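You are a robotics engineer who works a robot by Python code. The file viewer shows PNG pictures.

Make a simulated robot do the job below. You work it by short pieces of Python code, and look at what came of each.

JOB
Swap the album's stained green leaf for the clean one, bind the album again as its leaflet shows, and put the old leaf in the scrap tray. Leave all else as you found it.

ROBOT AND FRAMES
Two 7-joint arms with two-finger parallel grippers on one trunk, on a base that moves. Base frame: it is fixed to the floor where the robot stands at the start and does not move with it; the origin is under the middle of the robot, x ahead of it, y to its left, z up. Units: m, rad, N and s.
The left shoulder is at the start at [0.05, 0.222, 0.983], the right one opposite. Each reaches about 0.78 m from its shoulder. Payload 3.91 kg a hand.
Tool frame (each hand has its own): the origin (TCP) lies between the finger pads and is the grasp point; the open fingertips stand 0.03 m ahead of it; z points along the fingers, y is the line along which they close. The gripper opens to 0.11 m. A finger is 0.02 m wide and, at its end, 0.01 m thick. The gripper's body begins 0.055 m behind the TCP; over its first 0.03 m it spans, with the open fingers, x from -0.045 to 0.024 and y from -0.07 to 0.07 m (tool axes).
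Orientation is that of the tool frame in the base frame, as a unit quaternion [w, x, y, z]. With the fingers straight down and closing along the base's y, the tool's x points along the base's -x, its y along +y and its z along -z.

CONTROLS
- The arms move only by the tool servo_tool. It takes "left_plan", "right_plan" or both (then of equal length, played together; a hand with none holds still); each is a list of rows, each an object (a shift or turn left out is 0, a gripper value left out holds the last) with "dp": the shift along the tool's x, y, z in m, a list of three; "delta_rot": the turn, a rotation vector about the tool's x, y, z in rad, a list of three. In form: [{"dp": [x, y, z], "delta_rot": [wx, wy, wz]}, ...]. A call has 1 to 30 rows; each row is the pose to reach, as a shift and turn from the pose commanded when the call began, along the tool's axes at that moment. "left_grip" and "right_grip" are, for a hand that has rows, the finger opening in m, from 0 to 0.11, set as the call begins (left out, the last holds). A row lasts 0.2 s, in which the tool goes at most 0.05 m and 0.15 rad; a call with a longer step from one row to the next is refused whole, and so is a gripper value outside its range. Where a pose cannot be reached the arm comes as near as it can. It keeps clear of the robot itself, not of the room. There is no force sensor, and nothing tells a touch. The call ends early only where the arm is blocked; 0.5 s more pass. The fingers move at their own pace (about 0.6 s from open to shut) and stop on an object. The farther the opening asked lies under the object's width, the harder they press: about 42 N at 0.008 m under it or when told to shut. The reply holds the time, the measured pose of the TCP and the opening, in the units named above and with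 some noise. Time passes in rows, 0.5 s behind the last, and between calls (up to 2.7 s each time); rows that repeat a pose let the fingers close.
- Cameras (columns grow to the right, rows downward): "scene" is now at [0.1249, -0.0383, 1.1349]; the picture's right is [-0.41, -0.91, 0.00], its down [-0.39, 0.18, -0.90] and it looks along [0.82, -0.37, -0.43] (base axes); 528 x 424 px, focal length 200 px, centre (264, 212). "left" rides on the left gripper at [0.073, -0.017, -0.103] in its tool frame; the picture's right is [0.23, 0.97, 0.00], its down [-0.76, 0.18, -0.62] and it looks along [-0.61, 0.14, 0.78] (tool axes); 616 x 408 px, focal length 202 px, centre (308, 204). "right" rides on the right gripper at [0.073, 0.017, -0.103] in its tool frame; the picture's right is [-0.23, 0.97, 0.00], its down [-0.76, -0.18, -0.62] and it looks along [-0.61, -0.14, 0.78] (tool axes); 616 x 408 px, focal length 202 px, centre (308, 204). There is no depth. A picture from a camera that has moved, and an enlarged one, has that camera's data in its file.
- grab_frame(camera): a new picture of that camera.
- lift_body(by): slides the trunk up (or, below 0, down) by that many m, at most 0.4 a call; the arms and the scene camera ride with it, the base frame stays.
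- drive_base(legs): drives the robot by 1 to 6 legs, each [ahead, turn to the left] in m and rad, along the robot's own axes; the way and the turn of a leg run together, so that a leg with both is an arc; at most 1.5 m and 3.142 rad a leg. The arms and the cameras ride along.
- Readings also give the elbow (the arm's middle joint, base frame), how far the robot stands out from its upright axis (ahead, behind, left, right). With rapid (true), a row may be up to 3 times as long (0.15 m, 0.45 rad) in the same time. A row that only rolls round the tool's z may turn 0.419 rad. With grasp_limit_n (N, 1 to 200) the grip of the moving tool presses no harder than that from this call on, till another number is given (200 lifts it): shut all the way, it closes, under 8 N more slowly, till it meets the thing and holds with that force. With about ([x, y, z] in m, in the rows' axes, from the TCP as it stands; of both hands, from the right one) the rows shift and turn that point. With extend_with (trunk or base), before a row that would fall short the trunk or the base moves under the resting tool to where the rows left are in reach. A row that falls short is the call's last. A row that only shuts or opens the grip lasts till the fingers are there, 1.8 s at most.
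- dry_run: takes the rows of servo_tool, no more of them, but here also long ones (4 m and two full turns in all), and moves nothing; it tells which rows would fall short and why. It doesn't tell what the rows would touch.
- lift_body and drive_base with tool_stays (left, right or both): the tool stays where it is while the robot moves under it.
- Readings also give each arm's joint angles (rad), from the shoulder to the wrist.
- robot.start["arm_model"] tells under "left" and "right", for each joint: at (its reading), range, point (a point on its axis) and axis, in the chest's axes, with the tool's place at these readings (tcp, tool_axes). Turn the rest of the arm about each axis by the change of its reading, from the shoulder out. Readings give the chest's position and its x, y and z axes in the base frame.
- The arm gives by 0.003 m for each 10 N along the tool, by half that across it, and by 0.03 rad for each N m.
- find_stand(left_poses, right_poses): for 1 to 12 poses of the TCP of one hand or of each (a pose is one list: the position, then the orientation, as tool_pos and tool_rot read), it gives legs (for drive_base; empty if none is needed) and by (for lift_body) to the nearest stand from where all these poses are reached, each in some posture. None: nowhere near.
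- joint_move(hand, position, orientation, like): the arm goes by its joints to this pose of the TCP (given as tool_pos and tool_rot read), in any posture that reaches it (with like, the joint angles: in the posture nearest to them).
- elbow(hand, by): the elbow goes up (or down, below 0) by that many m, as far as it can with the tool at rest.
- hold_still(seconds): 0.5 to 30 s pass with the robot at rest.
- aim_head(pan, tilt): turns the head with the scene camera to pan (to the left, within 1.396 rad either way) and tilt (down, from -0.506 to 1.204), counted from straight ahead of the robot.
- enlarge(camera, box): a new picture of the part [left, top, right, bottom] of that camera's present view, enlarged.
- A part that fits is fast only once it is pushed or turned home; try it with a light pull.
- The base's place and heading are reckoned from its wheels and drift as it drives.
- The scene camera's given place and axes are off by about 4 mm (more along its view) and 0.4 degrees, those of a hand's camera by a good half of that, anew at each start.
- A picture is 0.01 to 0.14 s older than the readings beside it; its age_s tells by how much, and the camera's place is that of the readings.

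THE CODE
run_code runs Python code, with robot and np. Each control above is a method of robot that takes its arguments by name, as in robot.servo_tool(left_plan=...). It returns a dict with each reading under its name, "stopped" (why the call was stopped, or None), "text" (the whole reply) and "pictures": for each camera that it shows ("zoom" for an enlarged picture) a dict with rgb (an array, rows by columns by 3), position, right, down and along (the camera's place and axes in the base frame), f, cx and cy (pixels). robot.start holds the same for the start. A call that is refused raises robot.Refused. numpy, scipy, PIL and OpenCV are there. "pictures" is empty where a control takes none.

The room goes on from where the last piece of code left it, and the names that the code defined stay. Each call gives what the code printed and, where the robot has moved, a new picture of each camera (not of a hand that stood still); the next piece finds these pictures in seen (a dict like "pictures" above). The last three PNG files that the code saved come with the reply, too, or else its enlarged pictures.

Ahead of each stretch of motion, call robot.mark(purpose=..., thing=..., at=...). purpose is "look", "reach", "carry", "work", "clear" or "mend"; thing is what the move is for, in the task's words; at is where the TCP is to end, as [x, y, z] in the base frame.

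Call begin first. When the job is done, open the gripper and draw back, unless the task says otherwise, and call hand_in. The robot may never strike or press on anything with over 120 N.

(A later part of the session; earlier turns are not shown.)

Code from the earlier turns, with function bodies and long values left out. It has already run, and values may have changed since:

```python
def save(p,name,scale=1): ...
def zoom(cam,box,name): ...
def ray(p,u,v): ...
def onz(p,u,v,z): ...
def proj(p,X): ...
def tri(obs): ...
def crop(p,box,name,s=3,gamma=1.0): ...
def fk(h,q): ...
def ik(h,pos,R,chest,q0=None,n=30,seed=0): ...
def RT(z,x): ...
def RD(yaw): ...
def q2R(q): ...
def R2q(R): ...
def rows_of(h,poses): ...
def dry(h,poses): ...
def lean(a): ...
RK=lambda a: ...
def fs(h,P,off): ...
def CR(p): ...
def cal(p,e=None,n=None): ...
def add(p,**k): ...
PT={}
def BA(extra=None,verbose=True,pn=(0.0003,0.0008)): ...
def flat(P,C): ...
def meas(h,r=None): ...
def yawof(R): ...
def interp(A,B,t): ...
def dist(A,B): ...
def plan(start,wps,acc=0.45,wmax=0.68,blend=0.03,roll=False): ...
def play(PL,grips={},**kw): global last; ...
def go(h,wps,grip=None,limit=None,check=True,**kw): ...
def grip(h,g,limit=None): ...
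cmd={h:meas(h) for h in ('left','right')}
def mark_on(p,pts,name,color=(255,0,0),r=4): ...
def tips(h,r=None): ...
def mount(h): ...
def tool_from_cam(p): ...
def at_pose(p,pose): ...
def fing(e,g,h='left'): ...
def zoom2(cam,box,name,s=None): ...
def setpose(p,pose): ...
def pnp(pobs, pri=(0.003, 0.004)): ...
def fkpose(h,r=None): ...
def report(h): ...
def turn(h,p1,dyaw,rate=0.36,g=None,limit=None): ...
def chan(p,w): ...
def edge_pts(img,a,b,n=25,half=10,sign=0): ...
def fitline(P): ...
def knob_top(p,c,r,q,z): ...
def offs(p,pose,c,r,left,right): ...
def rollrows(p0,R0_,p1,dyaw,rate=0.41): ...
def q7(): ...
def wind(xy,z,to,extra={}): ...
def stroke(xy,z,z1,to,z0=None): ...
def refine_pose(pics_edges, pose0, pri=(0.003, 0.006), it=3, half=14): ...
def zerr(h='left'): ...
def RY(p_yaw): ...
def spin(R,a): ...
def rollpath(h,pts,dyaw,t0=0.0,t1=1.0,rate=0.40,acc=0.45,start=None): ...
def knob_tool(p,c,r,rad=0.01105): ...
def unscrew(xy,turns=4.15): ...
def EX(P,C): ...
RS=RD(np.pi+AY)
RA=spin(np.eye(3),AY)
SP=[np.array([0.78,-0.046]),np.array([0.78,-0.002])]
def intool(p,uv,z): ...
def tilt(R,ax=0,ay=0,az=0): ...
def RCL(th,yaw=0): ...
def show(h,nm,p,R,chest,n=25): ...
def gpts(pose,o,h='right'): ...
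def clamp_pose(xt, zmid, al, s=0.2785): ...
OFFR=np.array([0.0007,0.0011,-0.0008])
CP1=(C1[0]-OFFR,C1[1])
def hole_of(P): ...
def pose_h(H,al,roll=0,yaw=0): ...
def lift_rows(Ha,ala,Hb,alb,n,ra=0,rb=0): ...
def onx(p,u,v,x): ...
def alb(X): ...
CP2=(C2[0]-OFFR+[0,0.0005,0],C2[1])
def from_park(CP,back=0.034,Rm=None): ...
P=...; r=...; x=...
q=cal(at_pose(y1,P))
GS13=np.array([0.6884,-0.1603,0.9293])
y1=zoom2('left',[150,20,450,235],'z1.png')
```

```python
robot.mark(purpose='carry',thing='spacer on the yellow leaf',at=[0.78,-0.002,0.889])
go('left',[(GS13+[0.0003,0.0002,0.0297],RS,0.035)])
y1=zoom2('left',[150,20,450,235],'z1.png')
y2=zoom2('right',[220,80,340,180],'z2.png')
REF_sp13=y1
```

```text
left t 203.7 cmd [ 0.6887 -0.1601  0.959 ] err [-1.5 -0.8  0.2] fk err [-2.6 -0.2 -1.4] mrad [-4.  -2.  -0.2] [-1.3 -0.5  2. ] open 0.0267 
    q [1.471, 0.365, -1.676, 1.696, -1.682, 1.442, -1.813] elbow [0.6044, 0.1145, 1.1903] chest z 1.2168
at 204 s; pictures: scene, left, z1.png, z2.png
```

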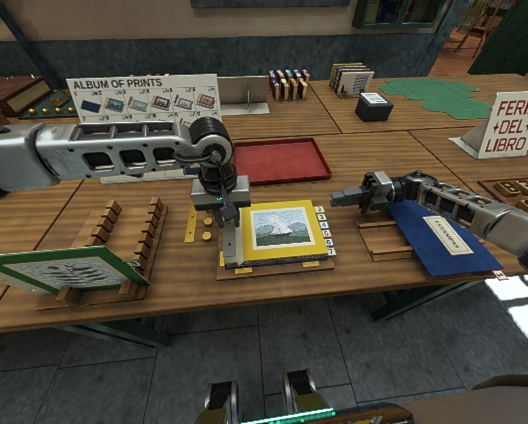

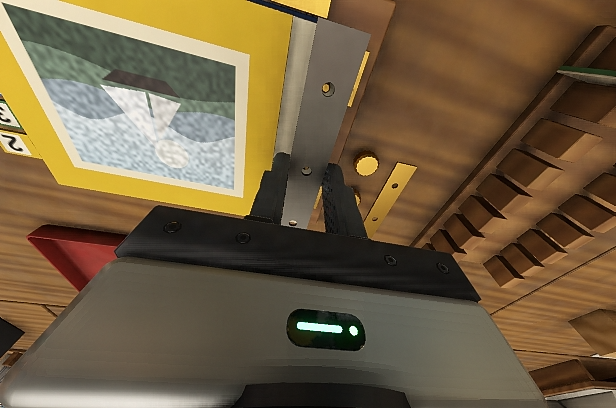

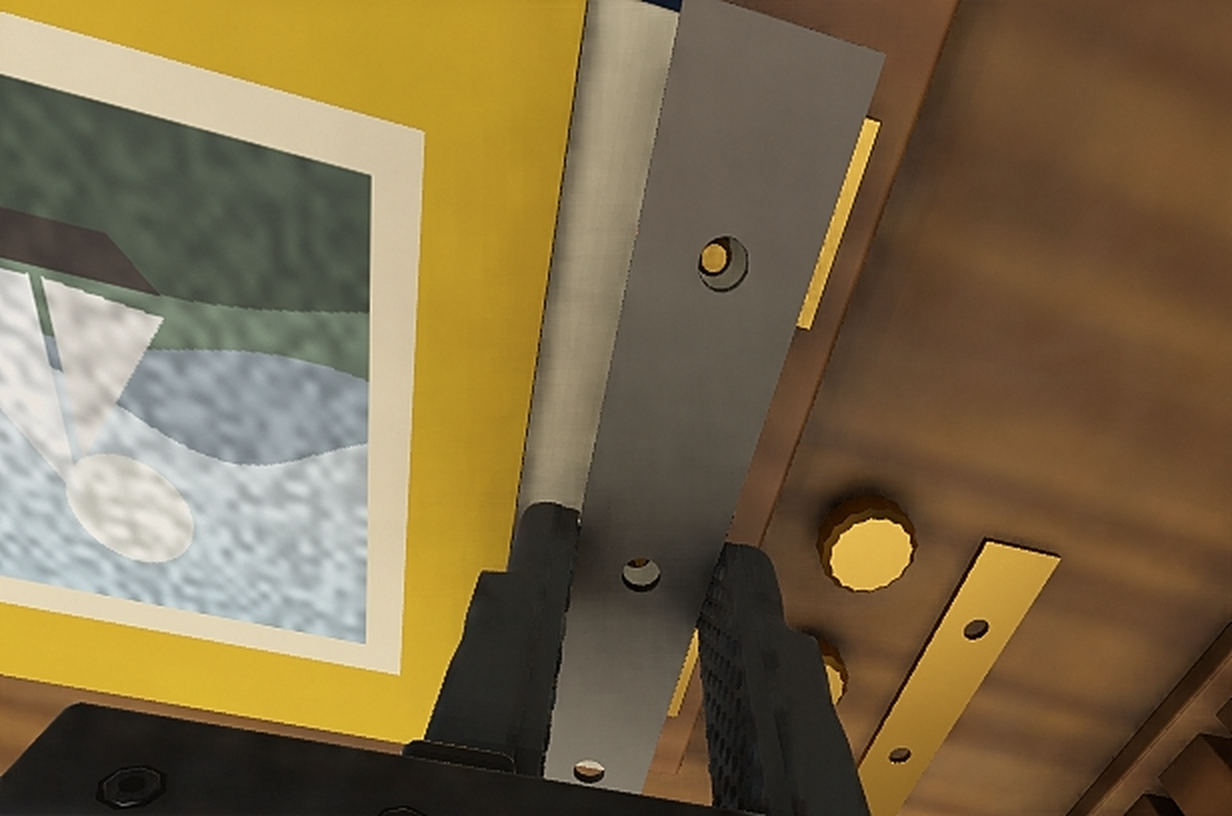

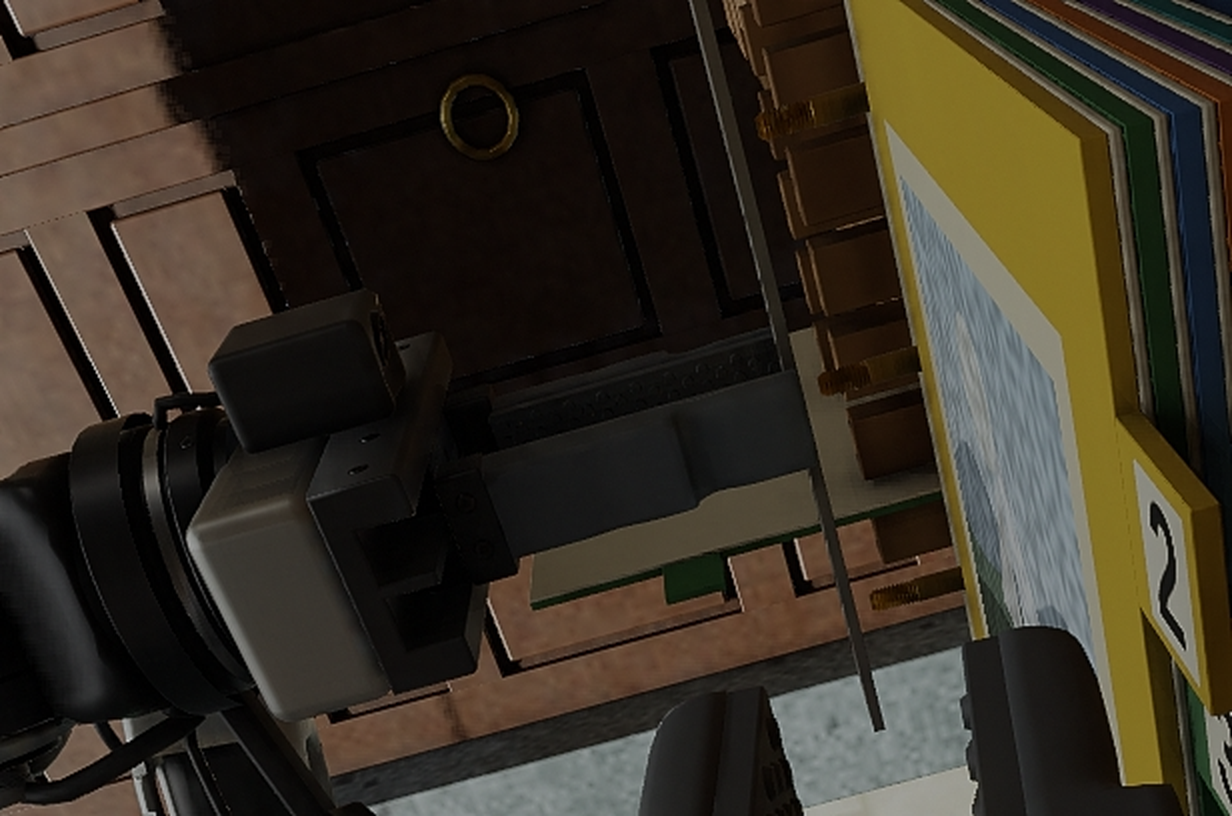

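```python
s1=zoom2('scene',[120,150,280,280],'z3.png')
pts=[np.r_[np.array(SP[1])[:2]+(RA@np.array([a,b,0]))[:2],0.86] for a in np.linspace(-0.085,0.085,9) for b in (-0.014,0.014)]
pts+=[np.r_[np.array(SP[1])[:2]+(RA@np.array([a,b,0]))[:2],0.86] for a in (-0.01,0.01) for b in (-0.028,0.028)]
mark_on(s1,pts,'z3.png')
print(SP)
```

```text
[array([ 0.78 , -0.046]), array([ 0.78 , -0.002])]
at 204 s; pictures: z3.png
```

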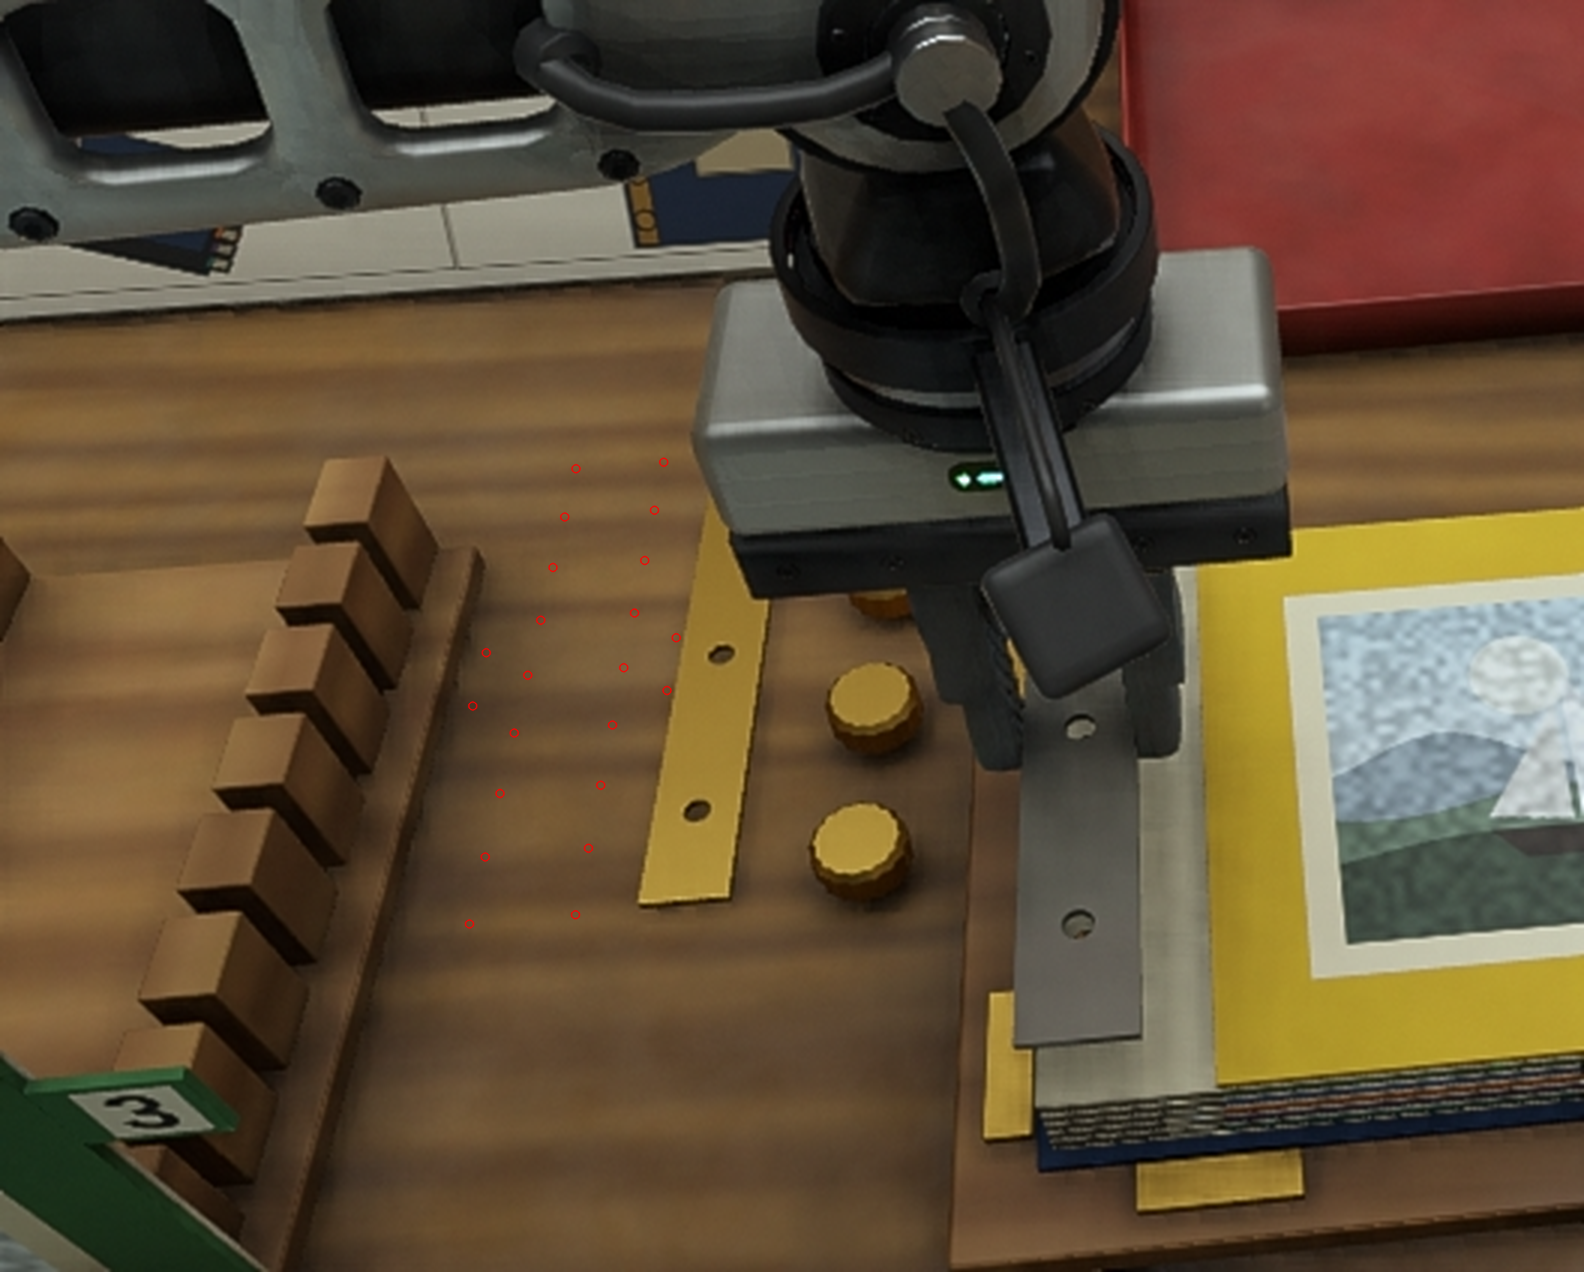

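```python
r1=zoom2('right',[270,85,390,185],'z1.png')
off=at_pose(r1,(cmd['right'][0]+OFFR,cmd['right'][1]))
mark_on(off,[PT[k] for k in ['t2F','t2N','t3F','t3N','p1','p2','p3']],'z1.png')
print(OFFR,CP2,CP1)
```

```text
[ 0.0007  0.0011 -0.0008] (array([ 0.7301, -0.4236,  0.936 ]), array([[ 0.9998, -0.0025,  0.0196],
       [-0.0198, -0.1247,  0.992 ],
       [ 0.    , -0.9922, -0.1247]])) (array([ 0.7537, -0.4247,  0.9352]), array([[ 0.9998, -0.0021,  0.0197],
       [-0.0198, -0.1068,  0.9941],
       [ 0.    , -0.9943, -0.1068]]))
at 204 s; pictures: z1.png
```

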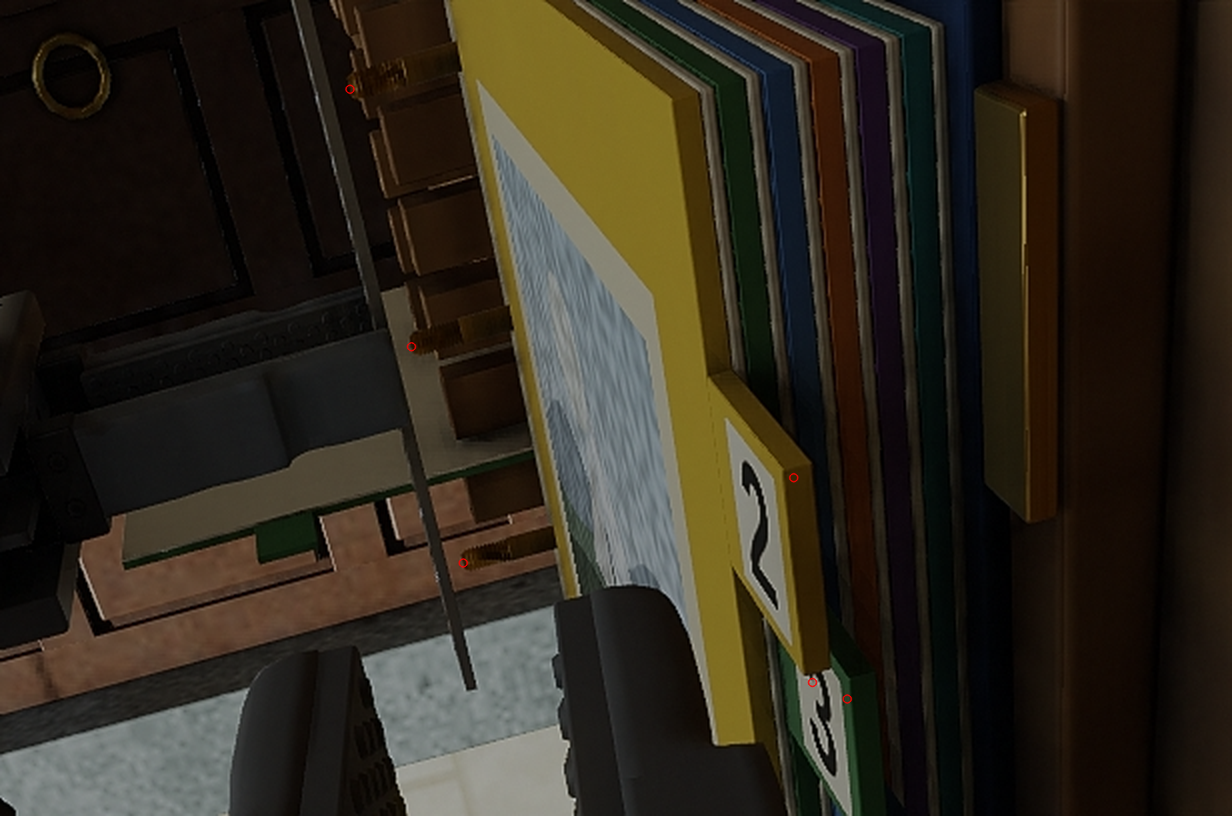

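```python
SP[1]=np.array([0.78,-0.0005]); PS13=np.r_[SP[1],0.8893]
pl=plan(cmd['left'],[(cmd['left'][0]+[0.0,0.002,0.010],RS,0.1,0.008),((0.765,-0.025,0.965),RS,0.2,0.04),(np.r_[SP[1],0.915],RS,0.15,0.015),(np.r_[SP[1],0.896],RS,0.06,0.003),(PS13,RS,0.02)])
print(dry('left',pl))
pr0=cmd['right']; CP2b=(CP2[0]+[0.0004,0,0.0003],CP2[1])
pr=[pr0]*5+plan(pr0,[(CP2b[0],CP2b[1],0.05)])
print(len(pl),len(pr))
robot.mark(purpose='carry',thing='spacer on the yellow leaf',at=[float(v) for v in PS13])
play({'left':pl,'right':pr},{'right':0.078})
y1=zoom2('left',[150,20,450,235],'z1.png')
r1=zoom2('right',[220,60,460,240],'z2.png')
```

```text
every row is in reach
10 9
left t 206.0 cmd [ 0.78   -0.0005  0.8893] err [0.  0.6 1. ] fk err [ 1.1 -1.5  1. ] mrad [-4.  -4.  -0.2] [-2.  -3.4 -0.5] open 0.0268 
    q [1.353, 0.606, -1.705, 1.353, -1.696, 1.278, -2.381] elbow [0.5709, 0.1794, 1.165] chest z 1.2225 
right t 206.0 cmd [ 0.7305 -0.4236  0.9363] err [-1.5 -0.3  0.3] fk err [-0.3 -0.3 -0.1] mrad [ 1.9  1.6 -0.1] [4.9 1.5 1.3] open 0.0785 
    q [0.719, 0.862, -1.044, 1.084, -0.445, 1.37, -0.365] elbow [0.4607, -0.6343, 1.0726] chest z 1.2225
at 206 s; pictures: scene, right, left, z1.png, z2.png
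```

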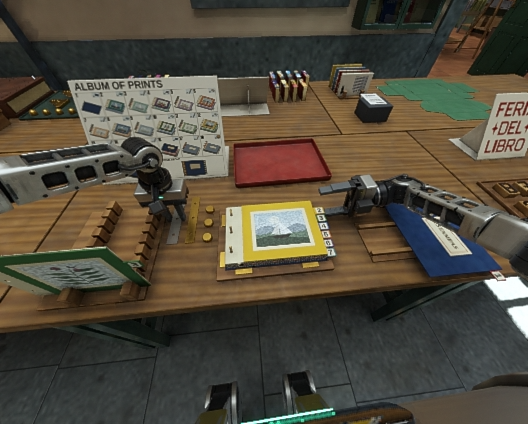

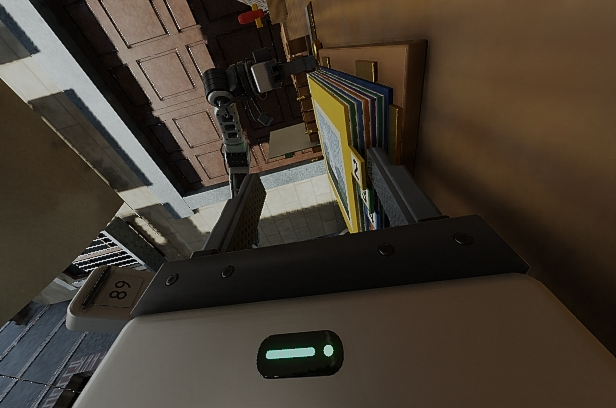

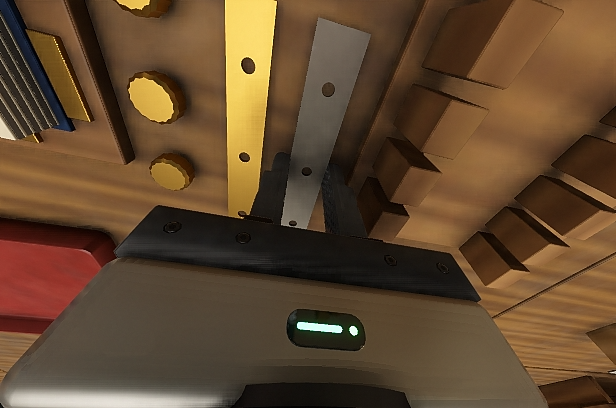

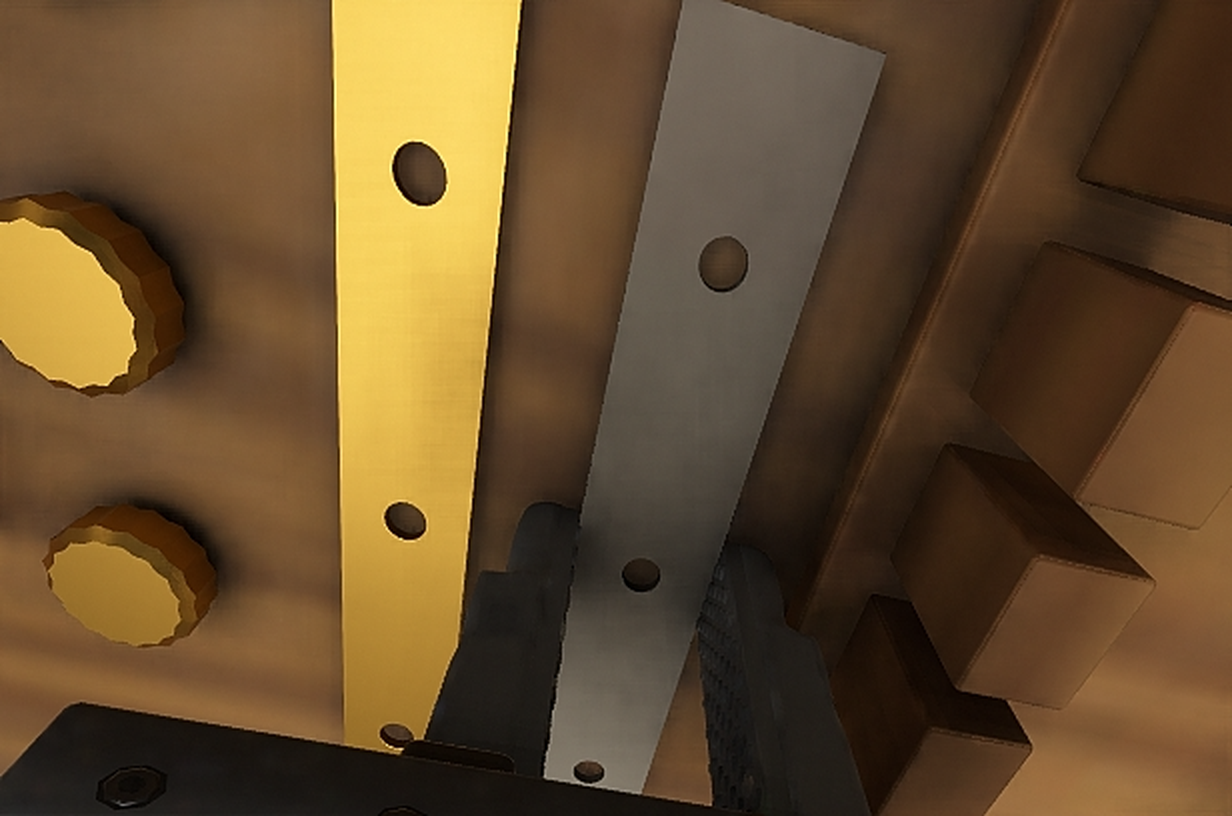

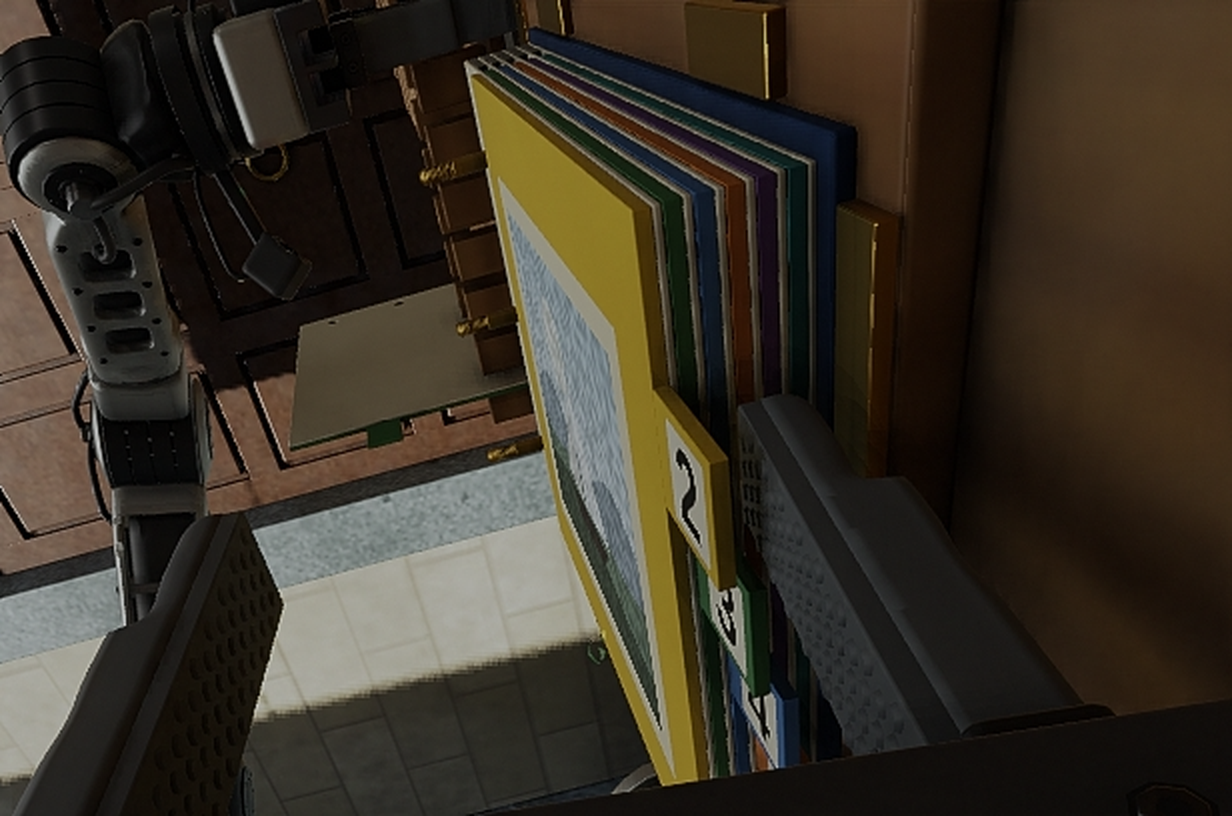

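```python
robot.mark(purpose='clear',thing='spacer on the yellow leaf',at=[0.70,-0.112,0.995])
play({'left':[cmd['left']]},{'left':0.0335})
REF_sp13park=zoom2('left',[150,20,450,235],'z3.png')
go('left',[(np.r_[SP[1],0.935],RS,0.12,0.02),((0.70,-0.112,0.995),RS,0.2)])
robot.mark(purpose='reach',thing='yellow leaf (tab 2)',at=[float(v) for v in CP2b[0]])
play({'right':[CP2b]},{'right':0.0},grasp_limit_n=45)
y1=zoom2('left',[150,20,420,199],'z1.png')
r1=zoom2('right',[220,60,460,240],'z2.png')
```

```text
left t 206.6 cmd [ 0.78   -0.0005  0.8893] err [-1.4 -0.5  1. ] fk err [ 0.5 -1.1  1.1] mrad [-4.  -4.  -0.2] [-1.5 -4.2  1.1] open 0.0343 
    q [1.353, 0.609, -1.705, 1.358, -1.698, 1.278, -2.377] elbow [0.5677, 0.1795, 1.1648] chest z 1.2224 
left t 208.5 cmd [ 0.7   -0.112  0.995] err [-2.3 -0.5 -0.1] fk err [-2.2  0.1 -0.1] mrad [0.  0.  1.8] [3.2 0.5 1.8] open 0.0343 
    q [1.569, 0.508, -1.676, 1.759, -1.593, 1.47, -1.904] elbow [0.5897, 0.1524, 1.2184] chest z 1.2177 
right t 209.3 cmd [ 0.7305 -0.4236  0.9363] err [-1.3 -0.6 -0. ] fk err [-1.  -0.2 -0.8] mrad [ 1.9  1.6 -0.1] [ 1.   0.8 -0.5] open 0.0024 
    q [0.744, 0.88, -1.084, 1.098, -0.417, 1.358, -0.37] elbow [0.4575, -0.6367, 1.0728] chest z 1.2177
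at 209 s; pictures: scene, right, left, z3.png, z1.png, z2.png
```

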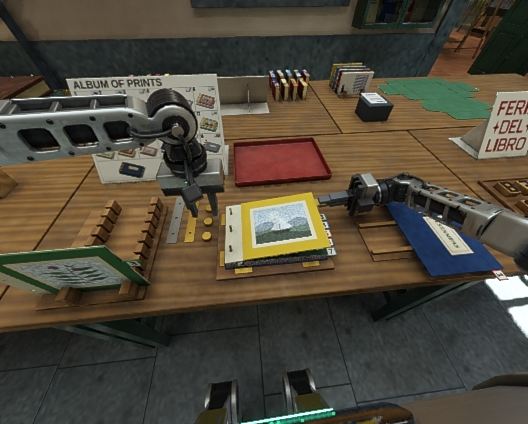

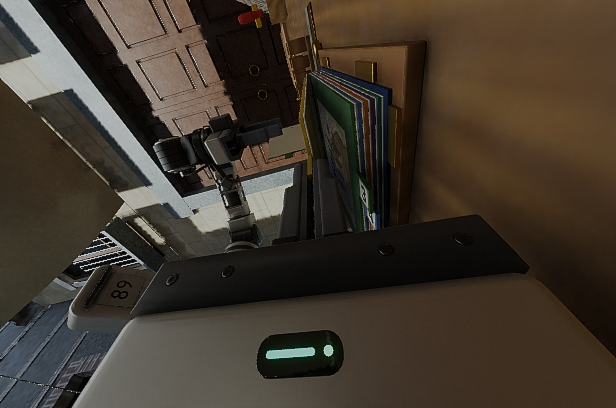

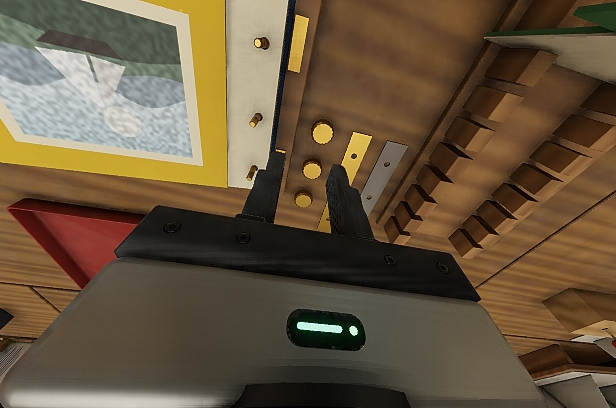

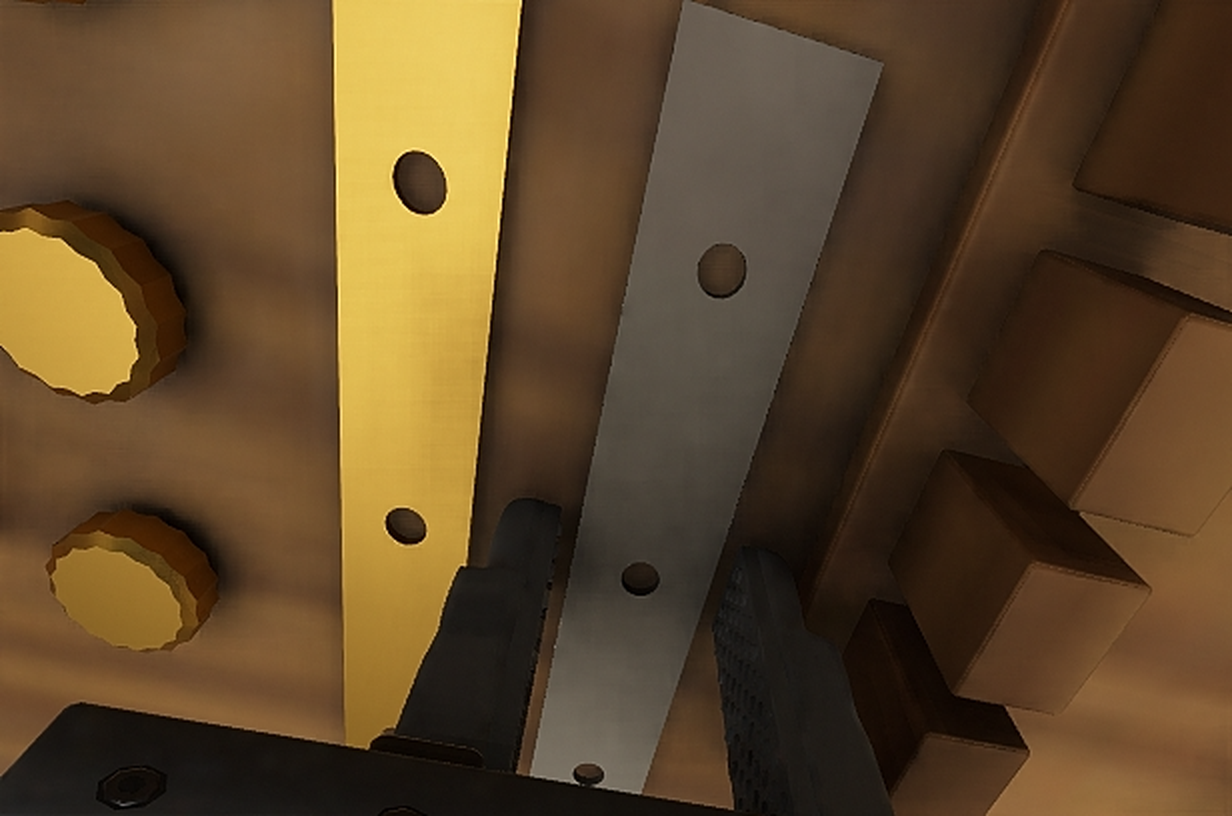

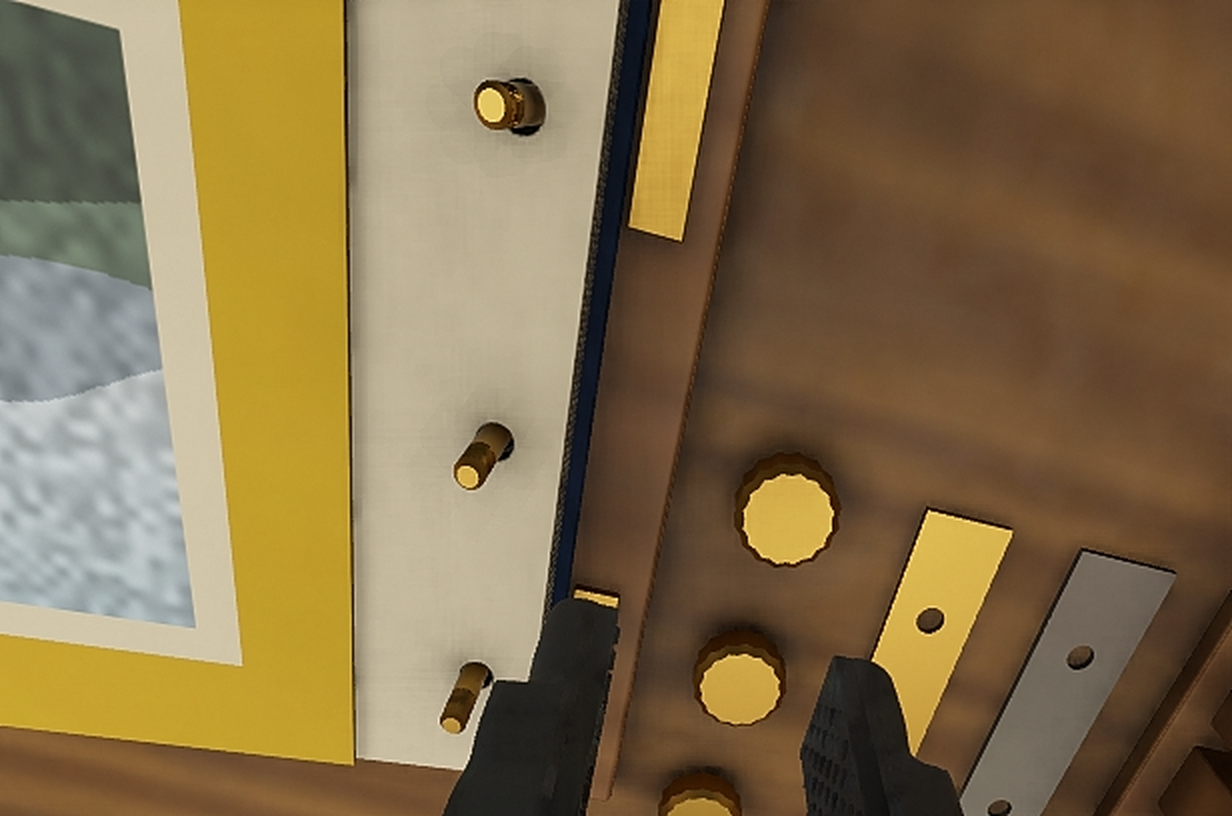

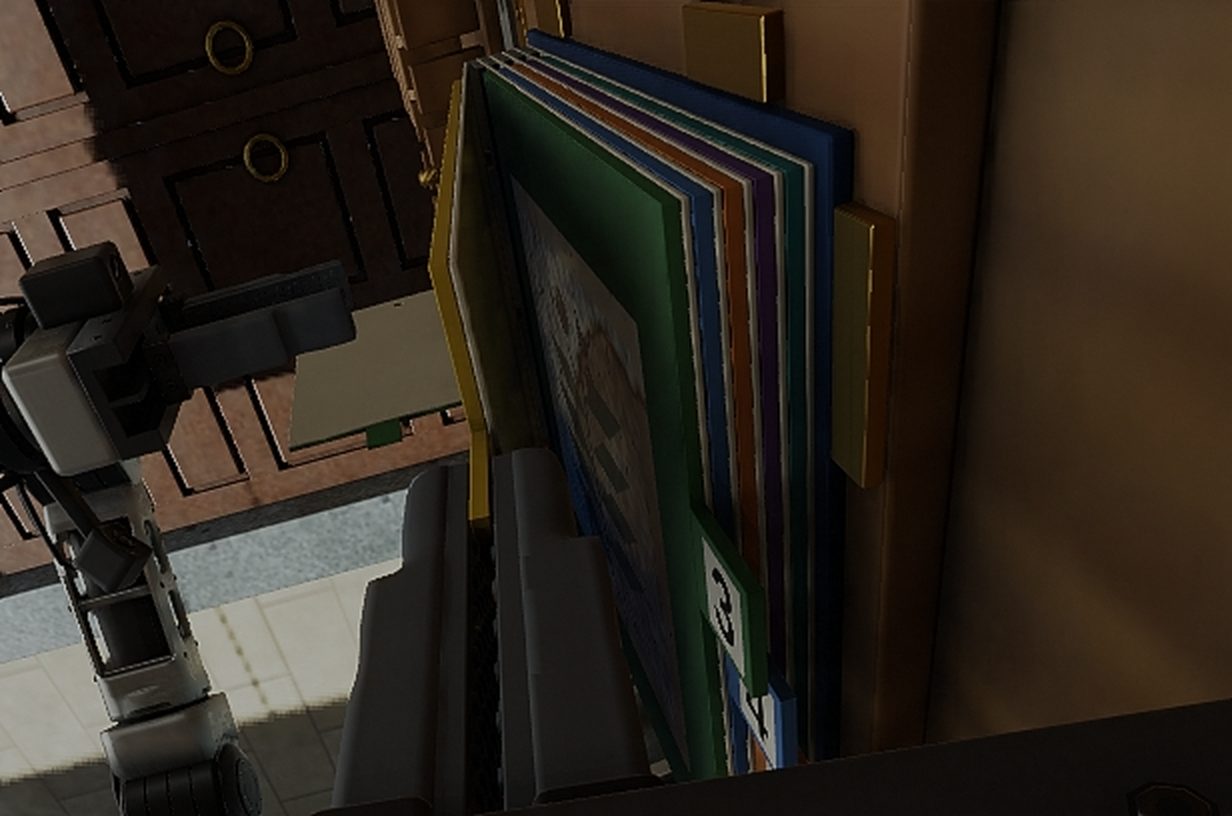

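```python
HY0=hole_of(CP2b); print(HY0)
HY1=HY0+[0,-0.001,0.016]
robot.mark(purpose='carry',thing='yellow leaf',at=[0.477,-0.747,0.888])
play({'right':lift_rows(HY0,0.125,HY1,0.055,6,0,0.002)})
y1=zoom2('left',[150,20,420,199],'z1.png')
r1=zoom2('right',[220,60,460,240],'z2.png')
```

```text
[ 0.7358 -0.1597  0.9031]
right t 210.8 cmd [ 0.7305 -0.4263  0.9338] err [0.5 1.2 0.1] fk err [ 0.2  1.5 -1.1] mrad [-1.5  1.8  4.1] [-3.1  2.7  2.4] open 0.0024 
    q [0.728, 0.838, -1.066, 1.023, -0.38, 1.422, -0.403] elbow [0.4652, -0.627, 1.0652] chest z 1.2177
at 211 s; pictures: scene, right, z1.png, z2.png
```

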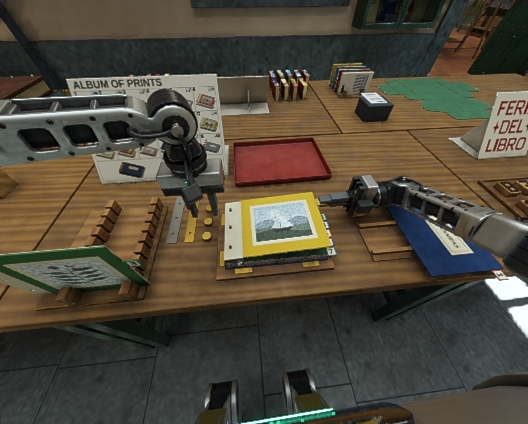

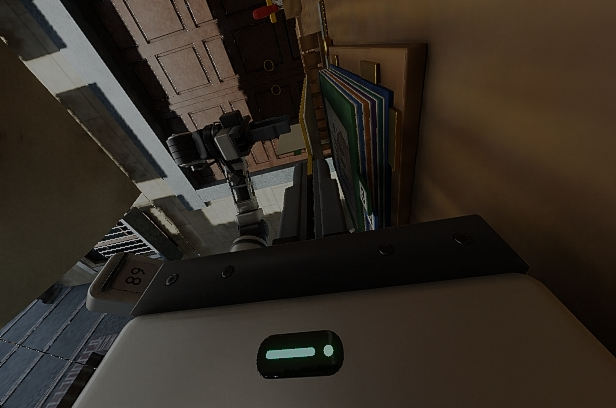

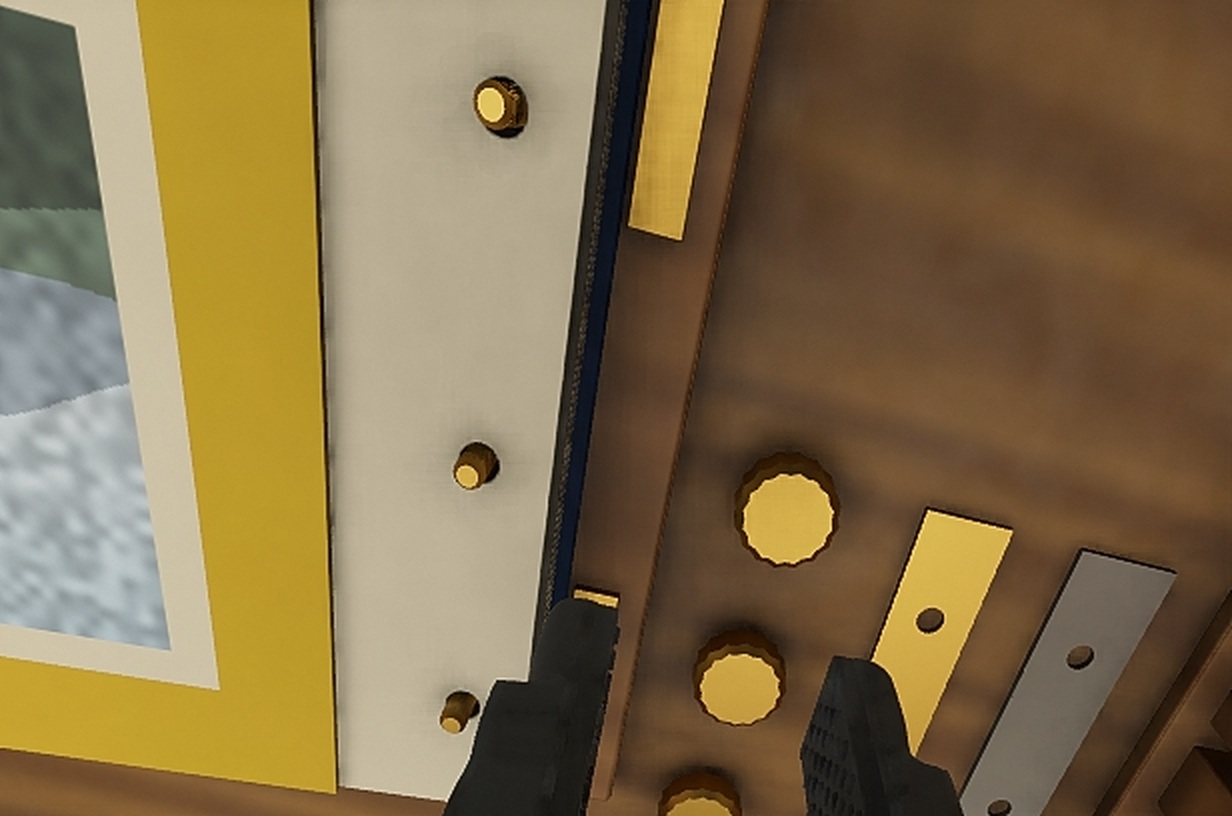

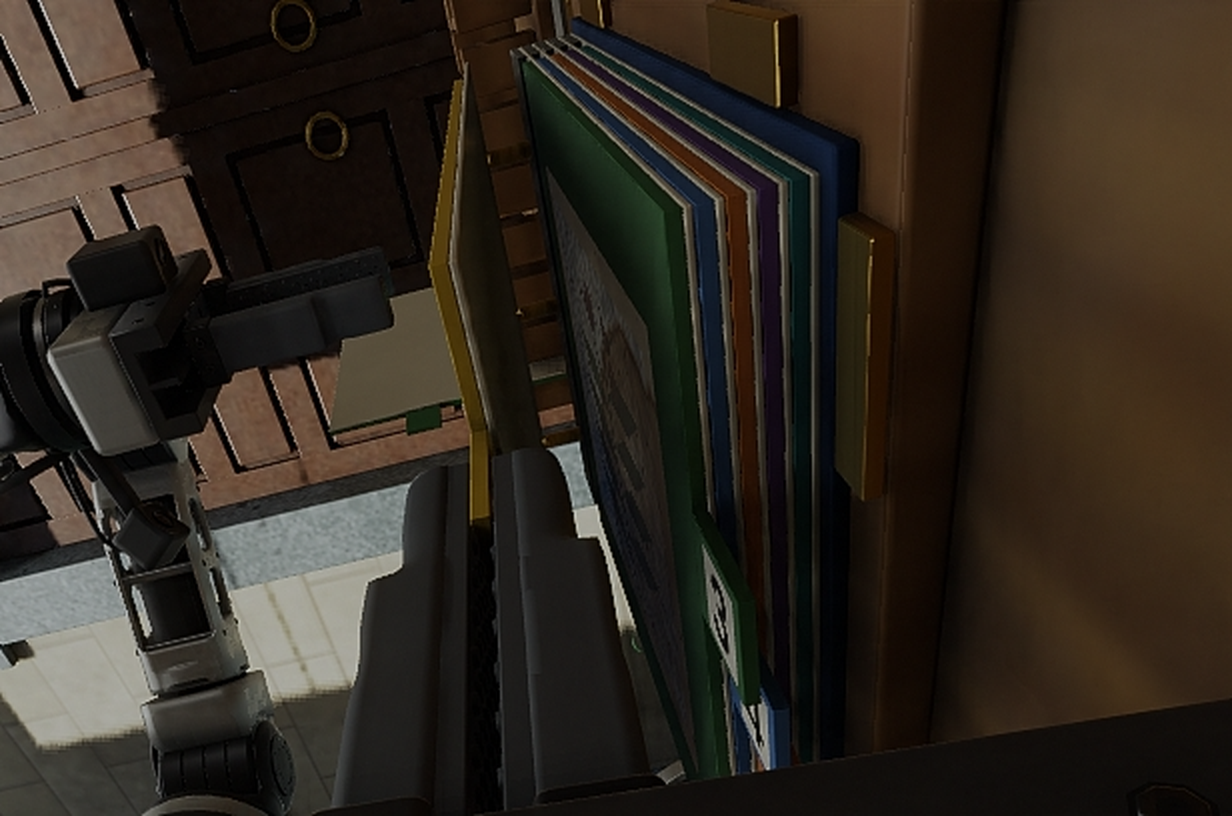

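```python
HY2=HY0+[0,-0.0012,0.034]
play({'right':lift_rows(HY1,0.055,HY2,-0.003,6,0.002,0.004)})
y1=zoom2('left',[150,20,420,199],'z1.png')
r1=zoom2('right',[220,60,460,240],'z2.png')
s1=zoom2('scene',[340,170,528,310],'z3.png')
REFY=dict(cmd=cmd['right'],left=y1,right=r1,hole=HY2)
```

```text
right t 212.5 cmd [ 0.7305 -0.4269  0.9364] err [ 0.9 -1.7  0.6] fk err [ 0.3  0.1 -0.7] mrad [-5.7  4.6  2.9] [-5.   1.8  2.8] open 0.0024 
    q [0.717, 0.817, -1.049, 0.983, -0.346, 1.468, -0.419] elbow [0.4663, -0.6257, 1.0631] chest z 1.2177
at 212 s; pictures: scene, right, z1.png, z2.png, z3.png
```

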